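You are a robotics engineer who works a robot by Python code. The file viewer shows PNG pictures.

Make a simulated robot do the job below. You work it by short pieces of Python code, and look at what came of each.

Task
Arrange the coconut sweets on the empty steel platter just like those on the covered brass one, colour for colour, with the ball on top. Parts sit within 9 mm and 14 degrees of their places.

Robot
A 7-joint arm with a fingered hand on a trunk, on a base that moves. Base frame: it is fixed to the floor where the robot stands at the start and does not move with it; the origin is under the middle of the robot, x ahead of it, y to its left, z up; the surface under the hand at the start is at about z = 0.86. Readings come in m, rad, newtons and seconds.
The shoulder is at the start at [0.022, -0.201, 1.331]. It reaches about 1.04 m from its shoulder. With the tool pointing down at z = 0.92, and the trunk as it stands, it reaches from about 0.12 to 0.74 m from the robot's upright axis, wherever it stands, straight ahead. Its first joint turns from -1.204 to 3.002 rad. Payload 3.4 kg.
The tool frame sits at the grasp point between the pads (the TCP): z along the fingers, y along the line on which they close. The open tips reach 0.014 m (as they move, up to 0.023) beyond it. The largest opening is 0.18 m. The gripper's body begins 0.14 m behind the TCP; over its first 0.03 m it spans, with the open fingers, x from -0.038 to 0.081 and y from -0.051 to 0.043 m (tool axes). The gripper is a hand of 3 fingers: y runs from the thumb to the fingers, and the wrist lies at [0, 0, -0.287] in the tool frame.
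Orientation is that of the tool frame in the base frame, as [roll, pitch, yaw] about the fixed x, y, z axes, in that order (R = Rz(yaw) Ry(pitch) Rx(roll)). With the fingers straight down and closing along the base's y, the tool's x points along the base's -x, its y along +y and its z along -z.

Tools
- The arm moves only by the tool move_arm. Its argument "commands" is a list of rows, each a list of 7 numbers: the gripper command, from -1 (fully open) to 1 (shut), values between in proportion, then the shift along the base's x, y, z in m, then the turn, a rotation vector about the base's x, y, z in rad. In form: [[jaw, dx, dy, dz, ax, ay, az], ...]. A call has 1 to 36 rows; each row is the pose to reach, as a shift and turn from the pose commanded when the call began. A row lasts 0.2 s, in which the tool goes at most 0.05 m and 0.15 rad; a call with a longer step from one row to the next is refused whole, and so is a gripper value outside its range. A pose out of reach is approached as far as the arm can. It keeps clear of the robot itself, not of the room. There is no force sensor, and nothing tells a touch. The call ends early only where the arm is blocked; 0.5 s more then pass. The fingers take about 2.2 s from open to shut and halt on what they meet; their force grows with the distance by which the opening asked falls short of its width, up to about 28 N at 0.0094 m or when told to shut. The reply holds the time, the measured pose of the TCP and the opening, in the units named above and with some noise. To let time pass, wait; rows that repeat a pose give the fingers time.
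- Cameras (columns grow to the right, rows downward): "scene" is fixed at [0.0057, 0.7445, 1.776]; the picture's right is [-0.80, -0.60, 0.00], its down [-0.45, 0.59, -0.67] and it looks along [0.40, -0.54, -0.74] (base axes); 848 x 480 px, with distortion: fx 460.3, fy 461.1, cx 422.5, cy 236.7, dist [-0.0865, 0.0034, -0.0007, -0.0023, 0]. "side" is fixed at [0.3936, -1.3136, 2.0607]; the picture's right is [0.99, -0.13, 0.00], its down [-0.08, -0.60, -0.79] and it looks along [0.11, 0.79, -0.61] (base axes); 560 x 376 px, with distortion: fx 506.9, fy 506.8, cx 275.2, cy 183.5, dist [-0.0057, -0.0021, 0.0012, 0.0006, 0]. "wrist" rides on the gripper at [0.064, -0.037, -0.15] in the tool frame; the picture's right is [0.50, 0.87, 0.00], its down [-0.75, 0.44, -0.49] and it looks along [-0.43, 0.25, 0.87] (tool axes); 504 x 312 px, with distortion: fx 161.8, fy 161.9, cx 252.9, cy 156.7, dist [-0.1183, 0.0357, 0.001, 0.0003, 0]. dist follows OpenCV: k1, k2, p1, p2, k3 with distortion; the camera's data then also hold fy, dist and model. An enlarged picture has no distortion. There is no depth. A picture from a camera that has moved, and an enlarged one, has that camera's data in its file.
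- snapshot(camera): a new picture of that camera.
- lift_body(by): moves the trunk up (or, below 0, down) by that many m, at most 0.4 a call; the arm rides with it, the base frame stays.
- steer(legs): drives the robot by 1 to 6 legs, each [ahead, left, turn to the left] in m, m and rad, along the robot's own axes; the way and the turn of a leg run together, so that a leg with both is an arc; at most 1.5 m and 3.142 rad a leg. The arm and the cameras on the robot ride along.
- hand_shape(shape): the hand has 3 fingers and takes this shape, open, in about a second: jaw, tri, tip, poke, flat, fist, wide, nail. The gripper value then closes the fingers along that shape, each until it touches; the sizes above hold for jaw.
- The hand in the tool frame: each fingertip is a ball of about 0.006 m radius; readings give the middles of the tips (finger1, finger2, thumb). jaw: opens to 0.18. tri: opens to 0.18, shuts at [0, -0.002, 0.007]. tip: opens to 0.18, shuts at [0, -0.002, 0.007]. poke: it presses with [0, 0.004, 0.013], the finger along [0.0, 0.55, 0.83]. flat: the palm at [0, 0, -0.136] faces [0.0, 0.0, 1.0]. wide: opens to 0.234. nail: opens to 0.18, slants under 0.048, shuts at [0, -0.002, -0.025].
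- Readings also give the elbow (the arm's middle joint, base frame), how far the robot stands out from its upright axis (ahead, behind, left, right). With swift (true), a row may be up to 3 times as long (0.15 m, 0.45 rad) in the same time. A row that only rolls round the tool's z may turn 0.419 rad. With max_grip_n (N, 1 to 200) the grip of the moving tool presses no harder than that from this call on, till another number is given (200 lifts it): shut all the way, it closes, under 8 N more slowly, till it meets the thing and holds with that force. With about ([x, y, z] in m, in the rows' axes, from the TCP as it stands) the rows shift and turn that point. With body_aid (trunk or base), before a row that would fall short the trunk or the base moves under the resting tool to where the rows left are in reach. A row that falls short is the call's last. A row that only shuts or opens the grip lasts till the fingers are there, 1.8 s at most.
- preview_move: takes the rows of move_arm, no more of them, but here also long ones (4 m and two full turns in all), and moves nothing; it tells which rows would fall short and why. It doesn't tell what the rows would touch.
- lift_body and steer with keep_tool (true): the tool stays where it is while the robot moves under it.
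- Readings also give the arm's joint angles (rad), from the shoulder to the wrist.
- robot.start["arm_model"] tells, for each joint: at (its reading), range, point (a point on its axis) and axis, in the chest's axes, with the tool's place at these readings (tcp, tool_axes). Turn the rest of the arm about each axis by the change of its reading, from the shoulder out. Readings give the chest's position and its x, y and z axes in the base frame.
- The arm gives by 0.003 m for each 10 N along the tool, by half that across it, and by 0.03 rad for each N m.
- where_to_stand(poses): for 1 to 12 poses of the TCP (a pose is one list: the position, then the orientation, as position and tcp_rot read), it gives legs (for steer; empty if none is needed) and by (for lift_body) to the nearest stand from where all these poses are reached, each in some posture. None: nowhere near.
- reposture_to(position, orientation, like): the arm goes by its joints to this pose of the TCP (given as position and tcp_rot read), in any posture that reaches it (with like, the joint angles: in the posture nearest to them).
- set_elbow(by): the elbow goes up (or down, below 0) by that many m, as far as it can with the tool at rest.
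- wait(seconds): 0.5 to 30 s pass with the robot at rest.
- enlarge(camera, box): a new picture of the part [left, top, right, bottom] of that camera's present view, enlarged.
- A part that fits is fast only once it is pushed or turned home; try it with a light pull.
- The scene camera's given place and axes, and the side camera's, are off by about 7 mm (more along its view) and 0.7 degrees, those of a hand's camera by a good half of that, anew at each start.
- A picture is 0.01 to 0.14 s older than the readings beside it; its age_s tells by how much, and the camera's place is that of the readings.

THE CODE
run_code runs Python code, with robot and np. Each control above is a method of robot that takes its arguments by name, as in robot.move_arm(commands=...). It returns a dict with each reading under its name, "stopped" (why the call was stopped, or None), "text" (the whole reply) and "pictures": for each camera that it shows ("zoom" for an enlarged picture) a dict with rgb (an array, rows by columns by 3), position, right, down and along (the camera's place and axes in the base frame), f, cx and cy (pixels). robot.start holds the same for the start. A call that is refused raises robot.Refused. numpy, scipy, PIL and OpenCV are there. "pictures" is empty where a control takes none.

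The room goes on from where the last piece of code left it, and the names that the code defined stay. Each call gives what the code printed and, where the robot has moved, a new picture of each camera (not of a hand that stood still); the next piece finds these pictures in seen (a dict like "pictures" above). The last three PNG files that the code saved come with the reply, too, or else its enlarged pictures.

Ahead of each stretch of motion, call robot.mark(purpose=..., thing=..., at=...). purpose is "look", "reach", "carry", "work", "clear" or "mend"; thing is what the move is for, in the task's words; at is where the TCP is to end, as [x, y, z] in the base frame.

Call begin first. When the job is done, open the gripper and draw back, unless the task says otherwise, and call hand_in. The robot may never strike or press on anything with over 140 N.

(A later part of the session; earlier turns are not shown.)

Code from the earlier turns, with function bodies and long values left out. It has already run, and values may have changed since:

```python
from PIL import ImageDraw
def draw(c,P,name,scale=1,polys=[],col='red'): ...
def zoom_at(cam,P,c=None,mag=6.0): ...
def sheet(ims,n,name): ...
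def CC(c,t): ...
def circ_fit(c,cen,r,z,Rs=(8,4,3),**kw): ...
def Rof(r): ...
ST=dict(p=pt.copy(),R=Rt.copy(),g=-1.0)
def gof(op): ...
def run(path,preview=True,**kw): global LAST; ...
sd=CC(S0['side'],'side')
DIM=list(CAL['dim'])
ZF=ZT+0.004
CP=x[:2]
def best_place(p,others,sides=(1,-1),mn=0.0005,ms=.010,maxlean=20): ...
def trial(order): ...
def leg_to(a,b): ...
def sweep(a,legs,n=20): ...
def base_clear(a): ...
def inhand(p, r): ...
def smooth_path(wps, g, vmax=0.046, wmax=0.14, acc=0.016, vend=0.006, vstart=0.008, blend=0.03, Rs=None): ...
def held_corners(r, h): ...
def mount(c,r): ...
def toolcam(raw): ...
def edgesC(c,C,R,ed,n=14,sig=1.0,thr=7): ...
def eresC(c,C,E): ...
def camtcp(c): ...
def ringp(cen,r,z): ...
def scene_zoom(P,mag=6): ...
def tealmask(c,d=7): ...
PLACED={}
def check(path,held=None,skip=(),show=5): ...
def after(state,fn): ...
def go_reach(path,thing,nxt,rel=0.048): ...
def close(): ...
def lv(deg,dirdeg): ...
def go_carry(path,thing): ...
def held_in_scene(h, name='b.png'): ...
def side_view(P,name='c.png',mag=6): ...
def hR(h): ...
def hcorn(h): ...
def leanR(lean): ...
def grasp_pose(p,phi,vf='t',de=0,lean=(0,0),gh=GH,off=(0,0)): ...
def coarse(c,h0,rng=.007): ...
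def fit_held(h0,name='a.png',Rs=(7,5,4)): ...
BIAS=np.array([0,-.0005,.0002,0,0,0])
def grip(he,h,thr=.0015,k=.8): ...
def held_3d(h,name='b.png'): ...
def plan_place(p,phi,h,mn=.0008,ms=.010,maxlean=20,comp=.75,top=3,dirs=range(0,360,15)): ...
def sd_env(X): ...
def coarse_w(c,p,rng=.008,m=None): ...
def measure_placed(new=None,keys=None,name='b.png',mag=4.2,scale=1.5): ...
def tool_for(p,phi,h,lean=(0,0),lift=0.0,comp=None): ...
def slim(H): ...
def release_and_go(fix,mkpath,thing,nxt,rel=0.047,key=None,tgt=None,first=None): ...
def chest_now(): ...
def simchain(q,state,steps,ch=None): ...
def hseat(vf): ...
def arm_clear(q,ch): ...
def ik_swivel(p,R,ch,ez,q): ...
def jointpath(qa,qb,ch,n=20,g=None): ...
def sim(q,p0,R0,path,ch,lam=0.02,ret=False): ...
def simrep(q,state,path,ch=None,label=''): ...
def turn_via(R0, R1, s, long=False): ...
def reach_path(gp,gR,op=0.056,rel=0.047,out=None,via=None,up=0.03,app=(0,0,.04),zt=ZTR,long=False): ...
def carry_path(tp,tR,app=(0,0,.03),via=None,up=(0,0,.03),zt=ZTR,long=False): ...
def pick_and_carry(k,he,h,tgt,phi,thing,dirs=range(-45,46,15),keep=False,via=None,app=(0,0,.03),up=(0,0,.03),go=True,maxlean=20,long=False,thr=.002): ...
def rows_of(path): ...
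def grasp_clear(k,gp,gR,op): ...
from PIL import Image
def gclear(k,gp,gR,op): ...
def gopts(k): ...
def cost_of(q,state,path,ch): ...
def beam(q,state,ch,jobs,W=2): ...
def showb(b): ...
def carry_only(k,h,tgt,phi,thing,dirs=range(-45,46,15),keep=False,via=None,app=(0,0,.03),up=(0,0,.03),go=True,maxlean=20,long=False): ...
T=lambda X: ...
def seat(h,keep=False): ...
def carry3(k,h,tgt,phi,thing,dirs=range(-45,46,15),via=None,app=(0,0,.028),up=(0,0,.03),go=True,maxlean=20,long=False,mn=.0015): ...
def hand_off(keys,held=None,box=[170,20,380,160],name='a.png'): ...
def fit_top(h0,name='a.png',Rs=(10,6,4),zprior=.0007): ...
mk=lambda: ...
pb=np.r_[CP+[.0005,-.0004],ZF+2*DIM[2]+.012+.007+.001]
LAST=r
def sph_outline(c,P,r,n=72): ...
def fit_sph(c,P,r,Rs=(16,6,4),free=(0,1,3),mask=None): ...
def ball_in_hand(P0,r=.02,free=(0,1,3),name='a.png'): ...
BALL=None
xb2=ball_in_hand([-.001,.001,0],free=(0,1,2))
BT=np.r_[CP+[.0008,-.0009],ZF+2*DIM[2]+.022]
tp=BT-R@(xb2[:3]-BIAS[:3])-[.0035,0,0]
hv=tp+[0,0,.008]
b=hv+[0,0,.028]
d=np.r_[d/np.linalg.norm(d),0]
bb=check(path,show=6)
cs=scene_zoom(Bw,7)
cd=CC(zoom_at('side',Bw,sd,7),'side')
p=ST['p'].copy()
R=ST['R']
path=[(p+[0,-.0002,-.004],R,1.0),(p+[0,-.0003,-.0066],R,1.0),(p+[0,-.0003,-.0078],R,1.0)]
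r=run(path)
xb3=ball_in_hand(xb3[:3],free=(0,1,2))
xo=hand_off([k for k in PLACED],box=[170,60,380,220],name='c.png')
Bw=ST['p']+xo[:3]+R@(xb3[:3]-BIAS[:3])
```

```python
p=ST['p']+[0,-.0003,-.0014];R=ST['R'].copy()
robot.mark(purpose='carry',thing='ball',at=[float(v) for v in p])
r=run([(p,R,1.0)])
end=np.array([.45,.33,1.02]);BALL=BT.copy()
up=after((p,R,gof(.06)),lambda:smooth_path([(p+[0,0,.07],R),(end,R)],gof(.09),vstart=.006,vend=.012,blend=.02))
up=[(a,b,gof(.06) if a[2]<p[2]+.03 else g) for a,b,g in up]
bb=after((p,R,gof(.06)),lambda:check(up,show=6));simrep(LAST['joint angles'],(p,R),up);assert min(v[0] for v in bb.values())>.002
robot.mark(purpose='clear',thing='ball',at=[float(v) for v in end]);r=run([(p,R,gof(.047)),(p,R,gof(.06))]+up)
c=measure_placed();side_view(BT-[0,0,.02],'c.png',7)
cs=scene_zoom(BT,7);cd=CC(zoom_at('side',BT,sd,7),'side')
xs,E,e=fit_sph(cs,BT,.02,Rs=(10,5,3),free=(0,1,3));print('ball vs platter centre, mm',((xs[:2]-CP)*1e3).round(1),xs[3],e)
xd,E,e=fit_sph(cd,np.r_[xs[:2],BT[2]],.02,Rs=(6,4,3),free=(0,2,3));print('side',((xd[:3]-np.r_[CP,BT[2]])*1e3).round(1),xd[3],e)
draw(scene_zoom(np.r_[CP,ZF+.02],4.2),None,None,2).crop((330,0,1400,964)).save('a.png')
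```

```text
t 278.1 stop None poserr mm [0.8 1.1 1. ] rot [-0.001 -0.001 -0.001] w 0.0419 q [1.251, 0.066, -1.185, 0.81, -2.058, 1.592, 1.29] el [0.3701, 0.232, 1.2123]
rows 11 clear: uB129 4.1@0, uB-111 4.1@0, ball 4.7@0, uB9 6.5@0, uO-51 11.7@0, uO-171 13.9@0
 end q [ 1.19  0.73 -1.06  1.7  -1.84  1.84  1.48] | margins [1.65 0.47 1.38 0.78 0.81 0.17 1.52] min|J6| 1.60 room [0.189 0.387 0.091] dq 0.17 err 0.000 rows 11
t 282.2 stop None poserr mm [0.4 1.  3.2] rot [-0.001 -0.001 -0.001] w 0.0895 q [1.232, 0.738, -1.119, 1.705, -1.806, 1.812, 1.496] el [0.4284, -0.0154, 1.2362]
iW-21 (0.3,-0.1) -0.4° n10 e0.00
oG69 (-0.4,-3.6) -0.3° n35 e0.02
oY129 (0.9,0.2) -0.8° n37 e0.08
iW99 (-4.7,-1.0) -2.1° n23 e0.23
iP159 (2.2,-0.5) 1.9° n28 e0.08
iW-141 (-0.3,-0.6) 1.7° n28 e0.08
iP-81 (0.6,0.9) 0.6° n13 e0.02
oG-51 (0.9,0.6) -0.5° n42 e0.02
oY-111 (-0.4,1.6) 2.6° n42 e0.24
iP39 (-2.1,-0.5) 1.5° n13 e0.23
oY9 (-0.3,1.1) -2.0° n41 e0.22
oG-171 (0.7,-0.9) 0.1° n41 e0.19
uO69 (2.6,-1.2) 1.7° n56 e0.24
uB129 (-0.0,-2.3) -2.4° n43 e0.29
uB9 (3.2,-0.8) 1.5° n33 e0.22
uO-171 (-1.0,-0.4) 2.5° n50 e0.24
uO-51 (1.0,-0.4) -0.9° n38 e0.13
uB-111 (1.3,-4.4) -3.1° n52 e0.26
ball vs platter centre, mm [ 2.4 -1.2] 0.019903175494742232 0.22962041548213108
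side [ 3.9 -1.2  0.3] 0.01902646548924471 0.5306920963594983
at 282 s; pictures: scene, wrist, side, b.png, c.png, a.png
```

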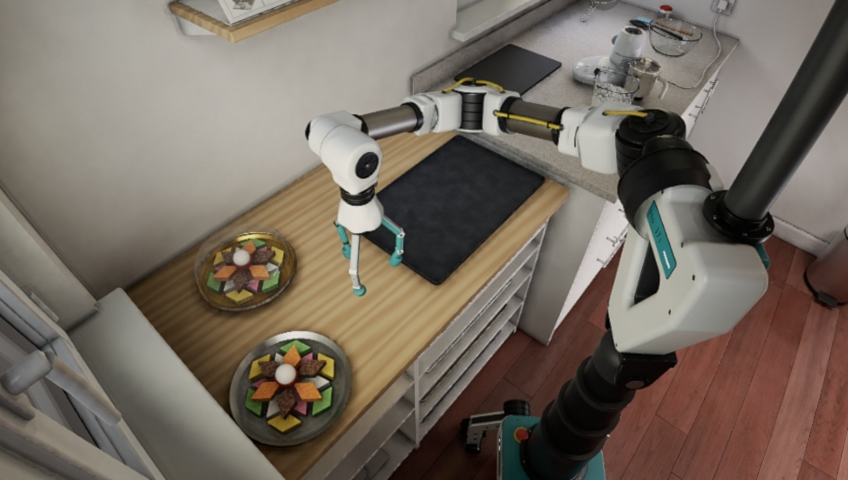

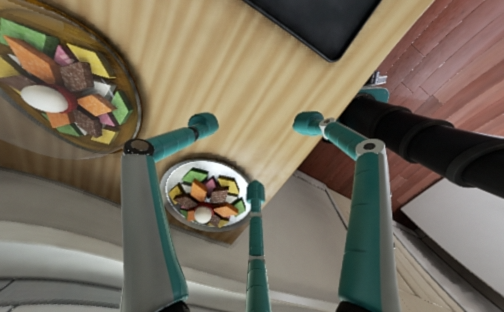

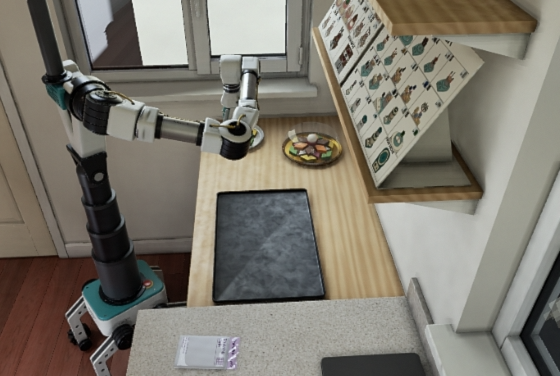

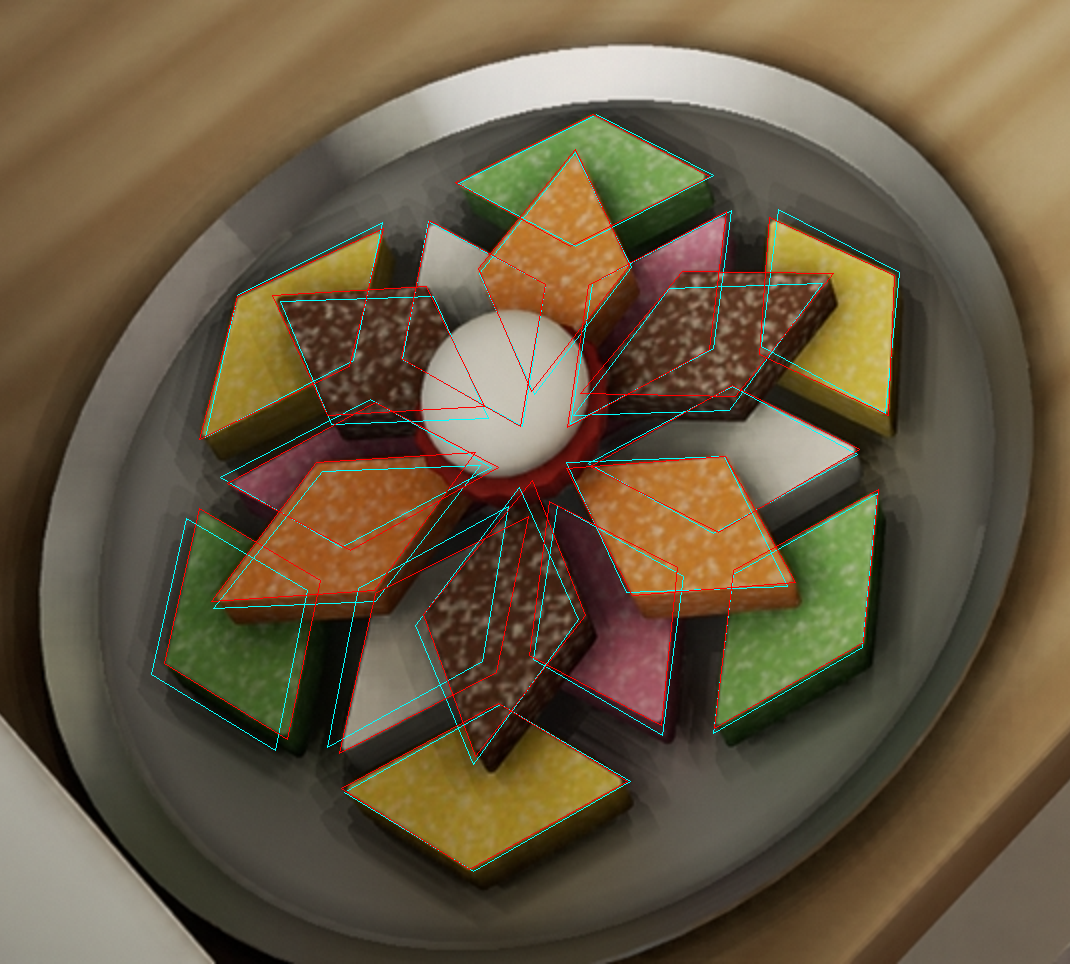

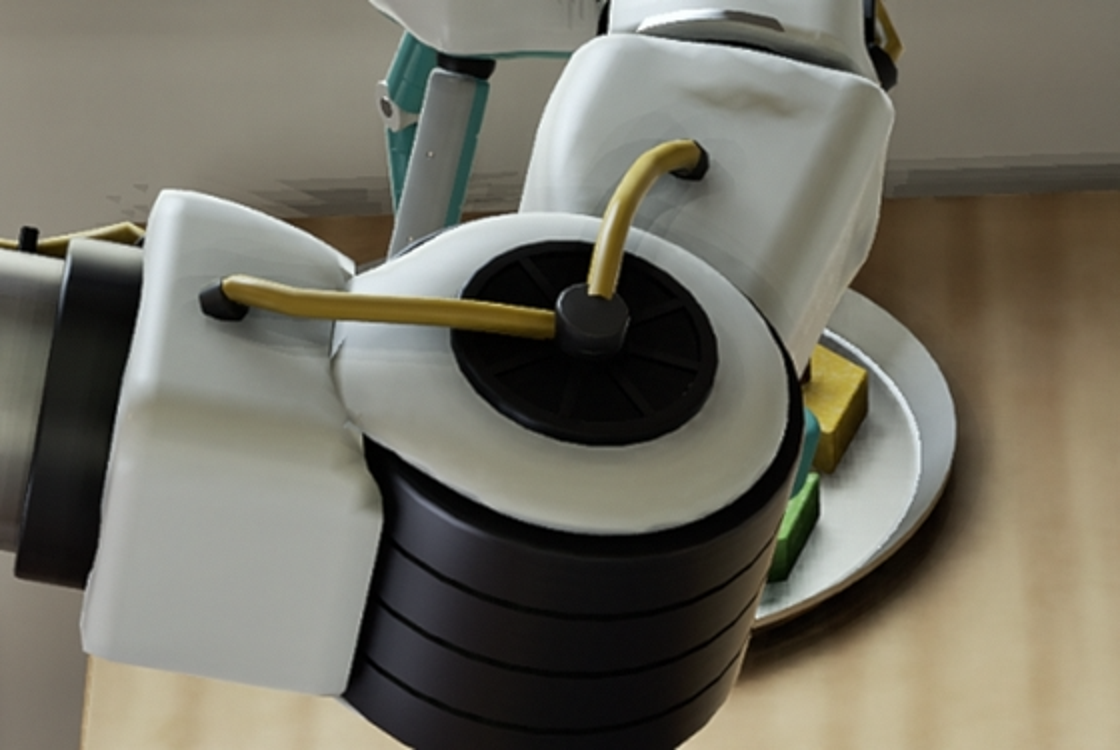

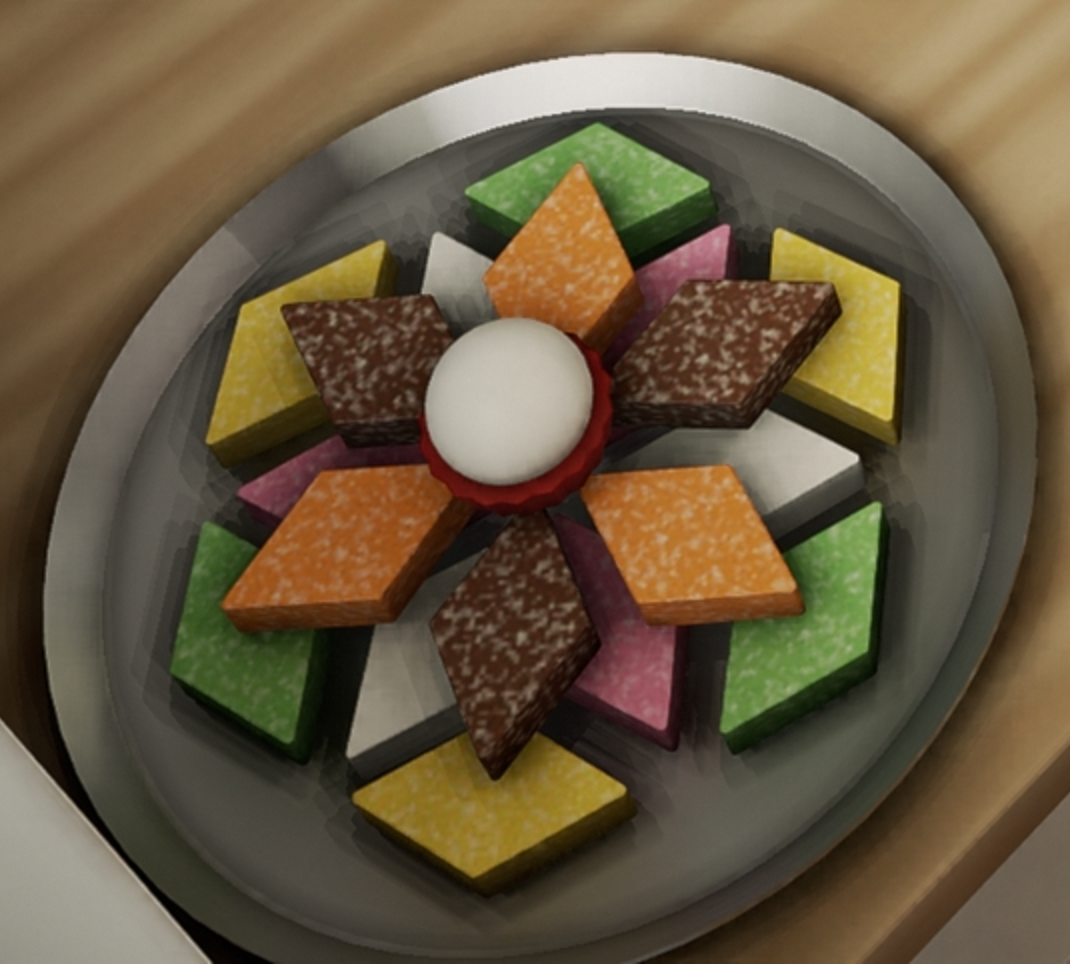

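```python
raw=robot.enlarge(camera='wrist',box=[150,150,260,240])['pictures']['zoom'];c=toolcam(raw)
Rn=Rof(LAST);pn=np.array(LAST['position'])+[.0025,0,0];Pt=(np.r_[xs[:2],BT[2]]-pn)@Rn+BIAS[:3]
im=draw(c,None,None,2);d=ImageDraw.Draw(im);q=(sph_outline(c,Pt,.02)+.5)*2-.5;d.line([tuple(v) for v in q]+[tuple(q[0])],fill='cyan');im.save('a.png')
cs=scene_zoom(np.r_[CP,ZF+.01],3.5);x,e,n=circ_fit(cs,CP,.125,ZF+.0105,Rs=(5,3,3));print('platter now',x.round(4),'was',CP,e,n)
s0=robot.start['pictures']['scene']['rgb'];s1=robot.snapshot(camera='scene')['pictures']['scene']['rgb']
d0=robot.start['pictures']['side']['rgb'];d1=robot.snapshot(camera='side')['pictures']['side']['rgb']
Image.fromarray(np.r_[s0,s1]).resize((1272,1440),Image.LANCZOS).save('b.png')
Image.fromarray(((s0.astype(float)+s1)/2).astype(np.uint8)).resize((1696,960),Image.LANCZOS).save('c.png')
```

```text
platter now [0.4616 0.5804 0.1251] was [0.4621 0.5803] 0.0002472413457562661 88
at 282 s; pictures: a.png, b.png, c.png
```

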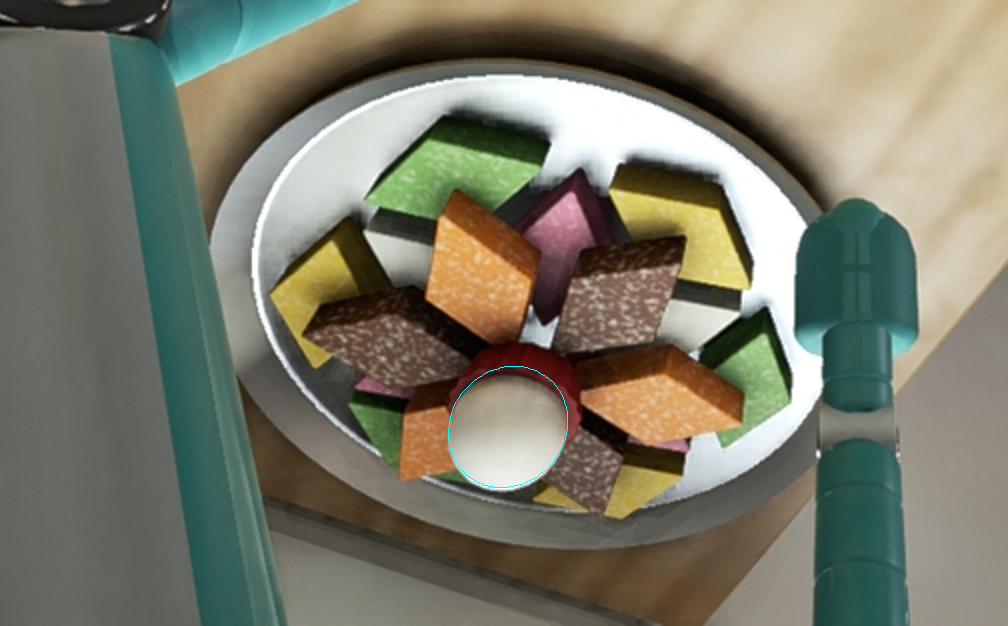

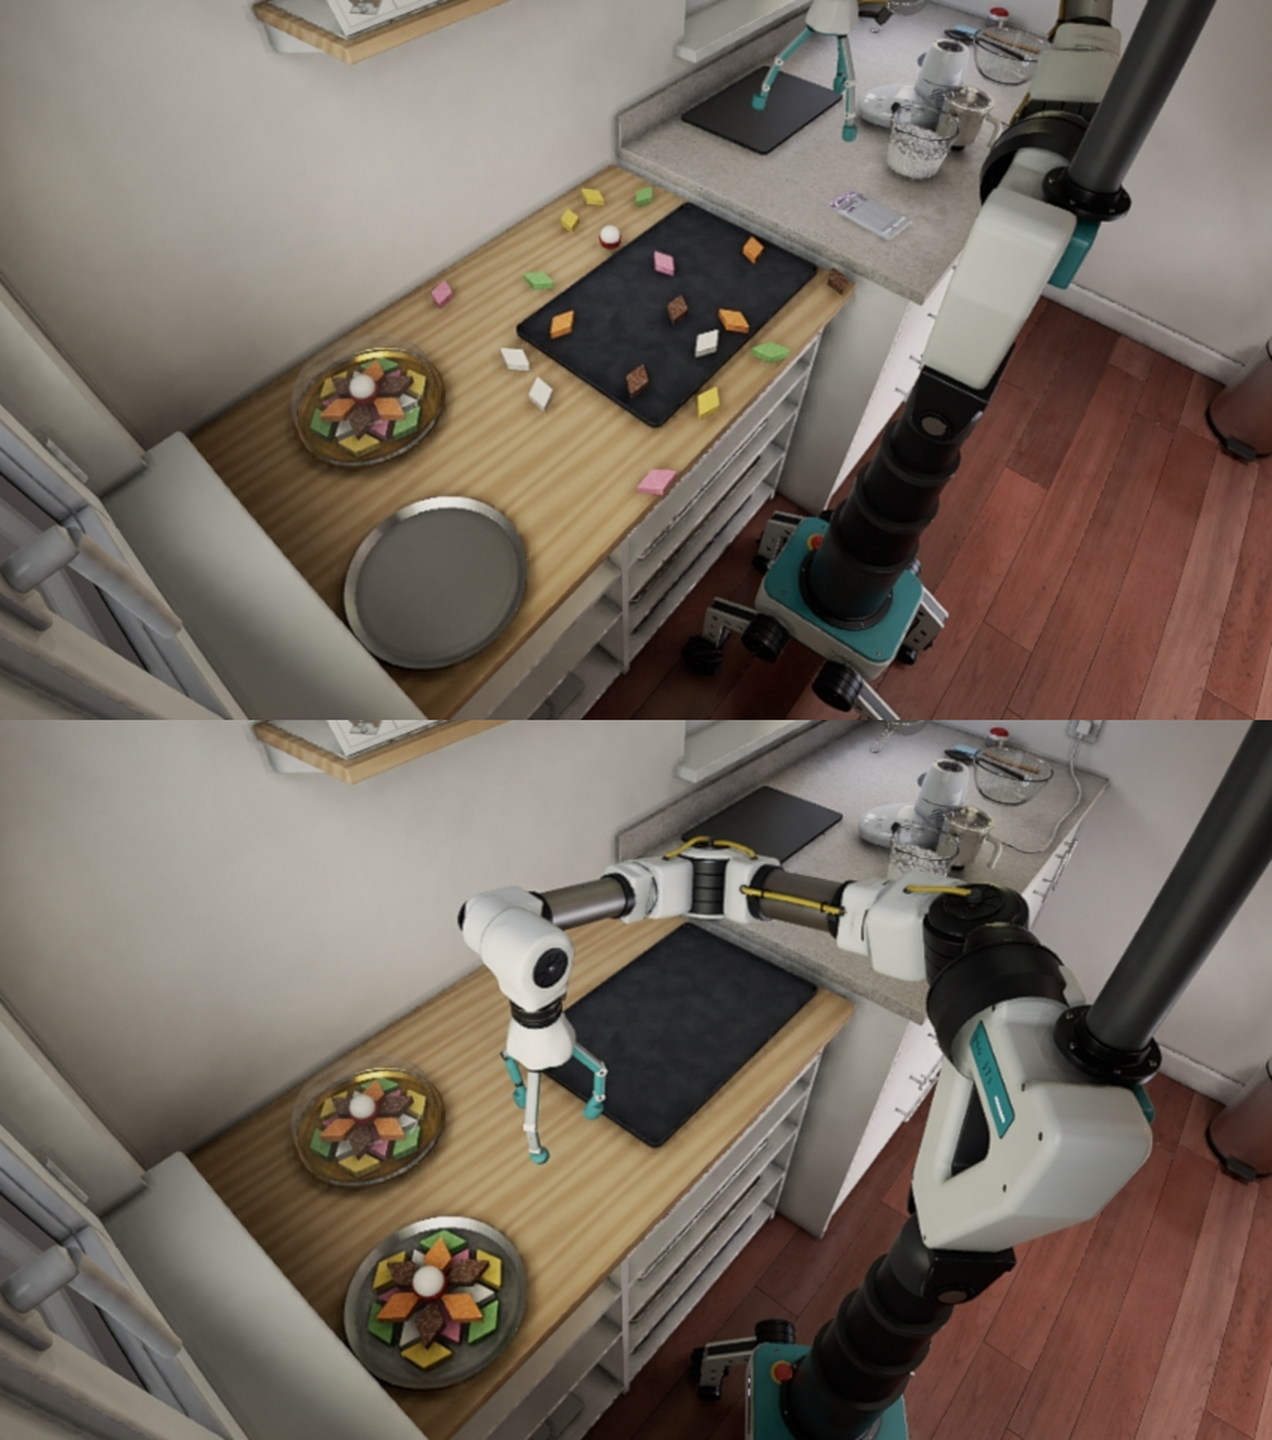

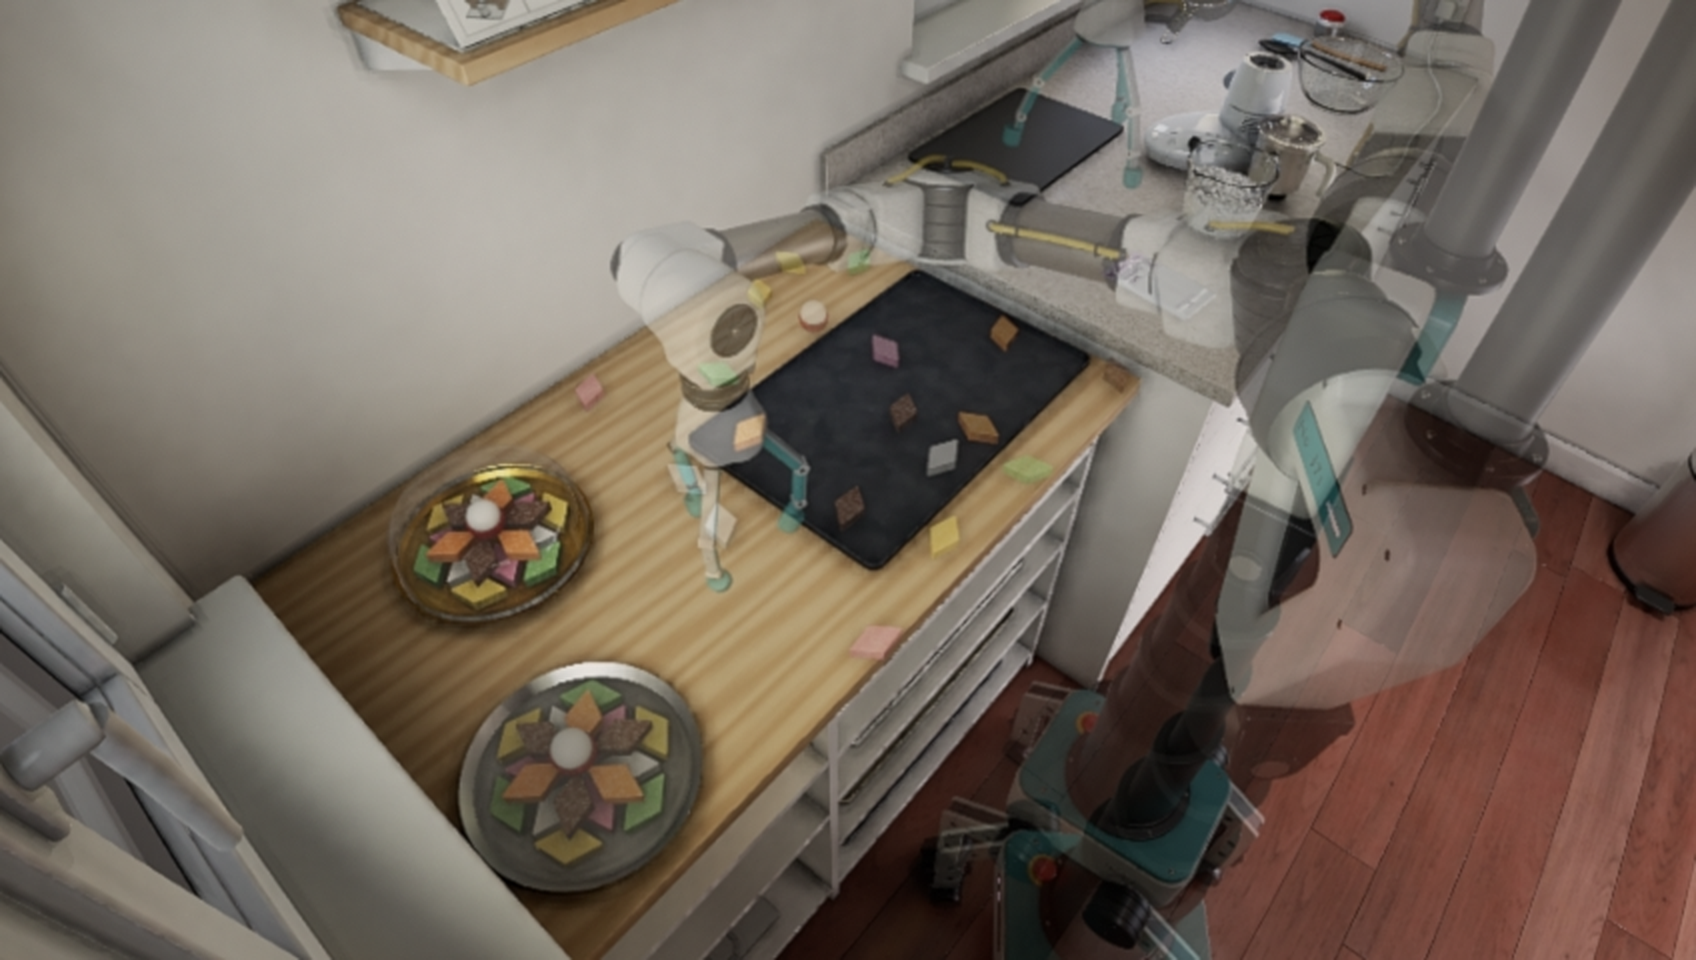

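Request:
hand_in()

```text
Handed in.
```

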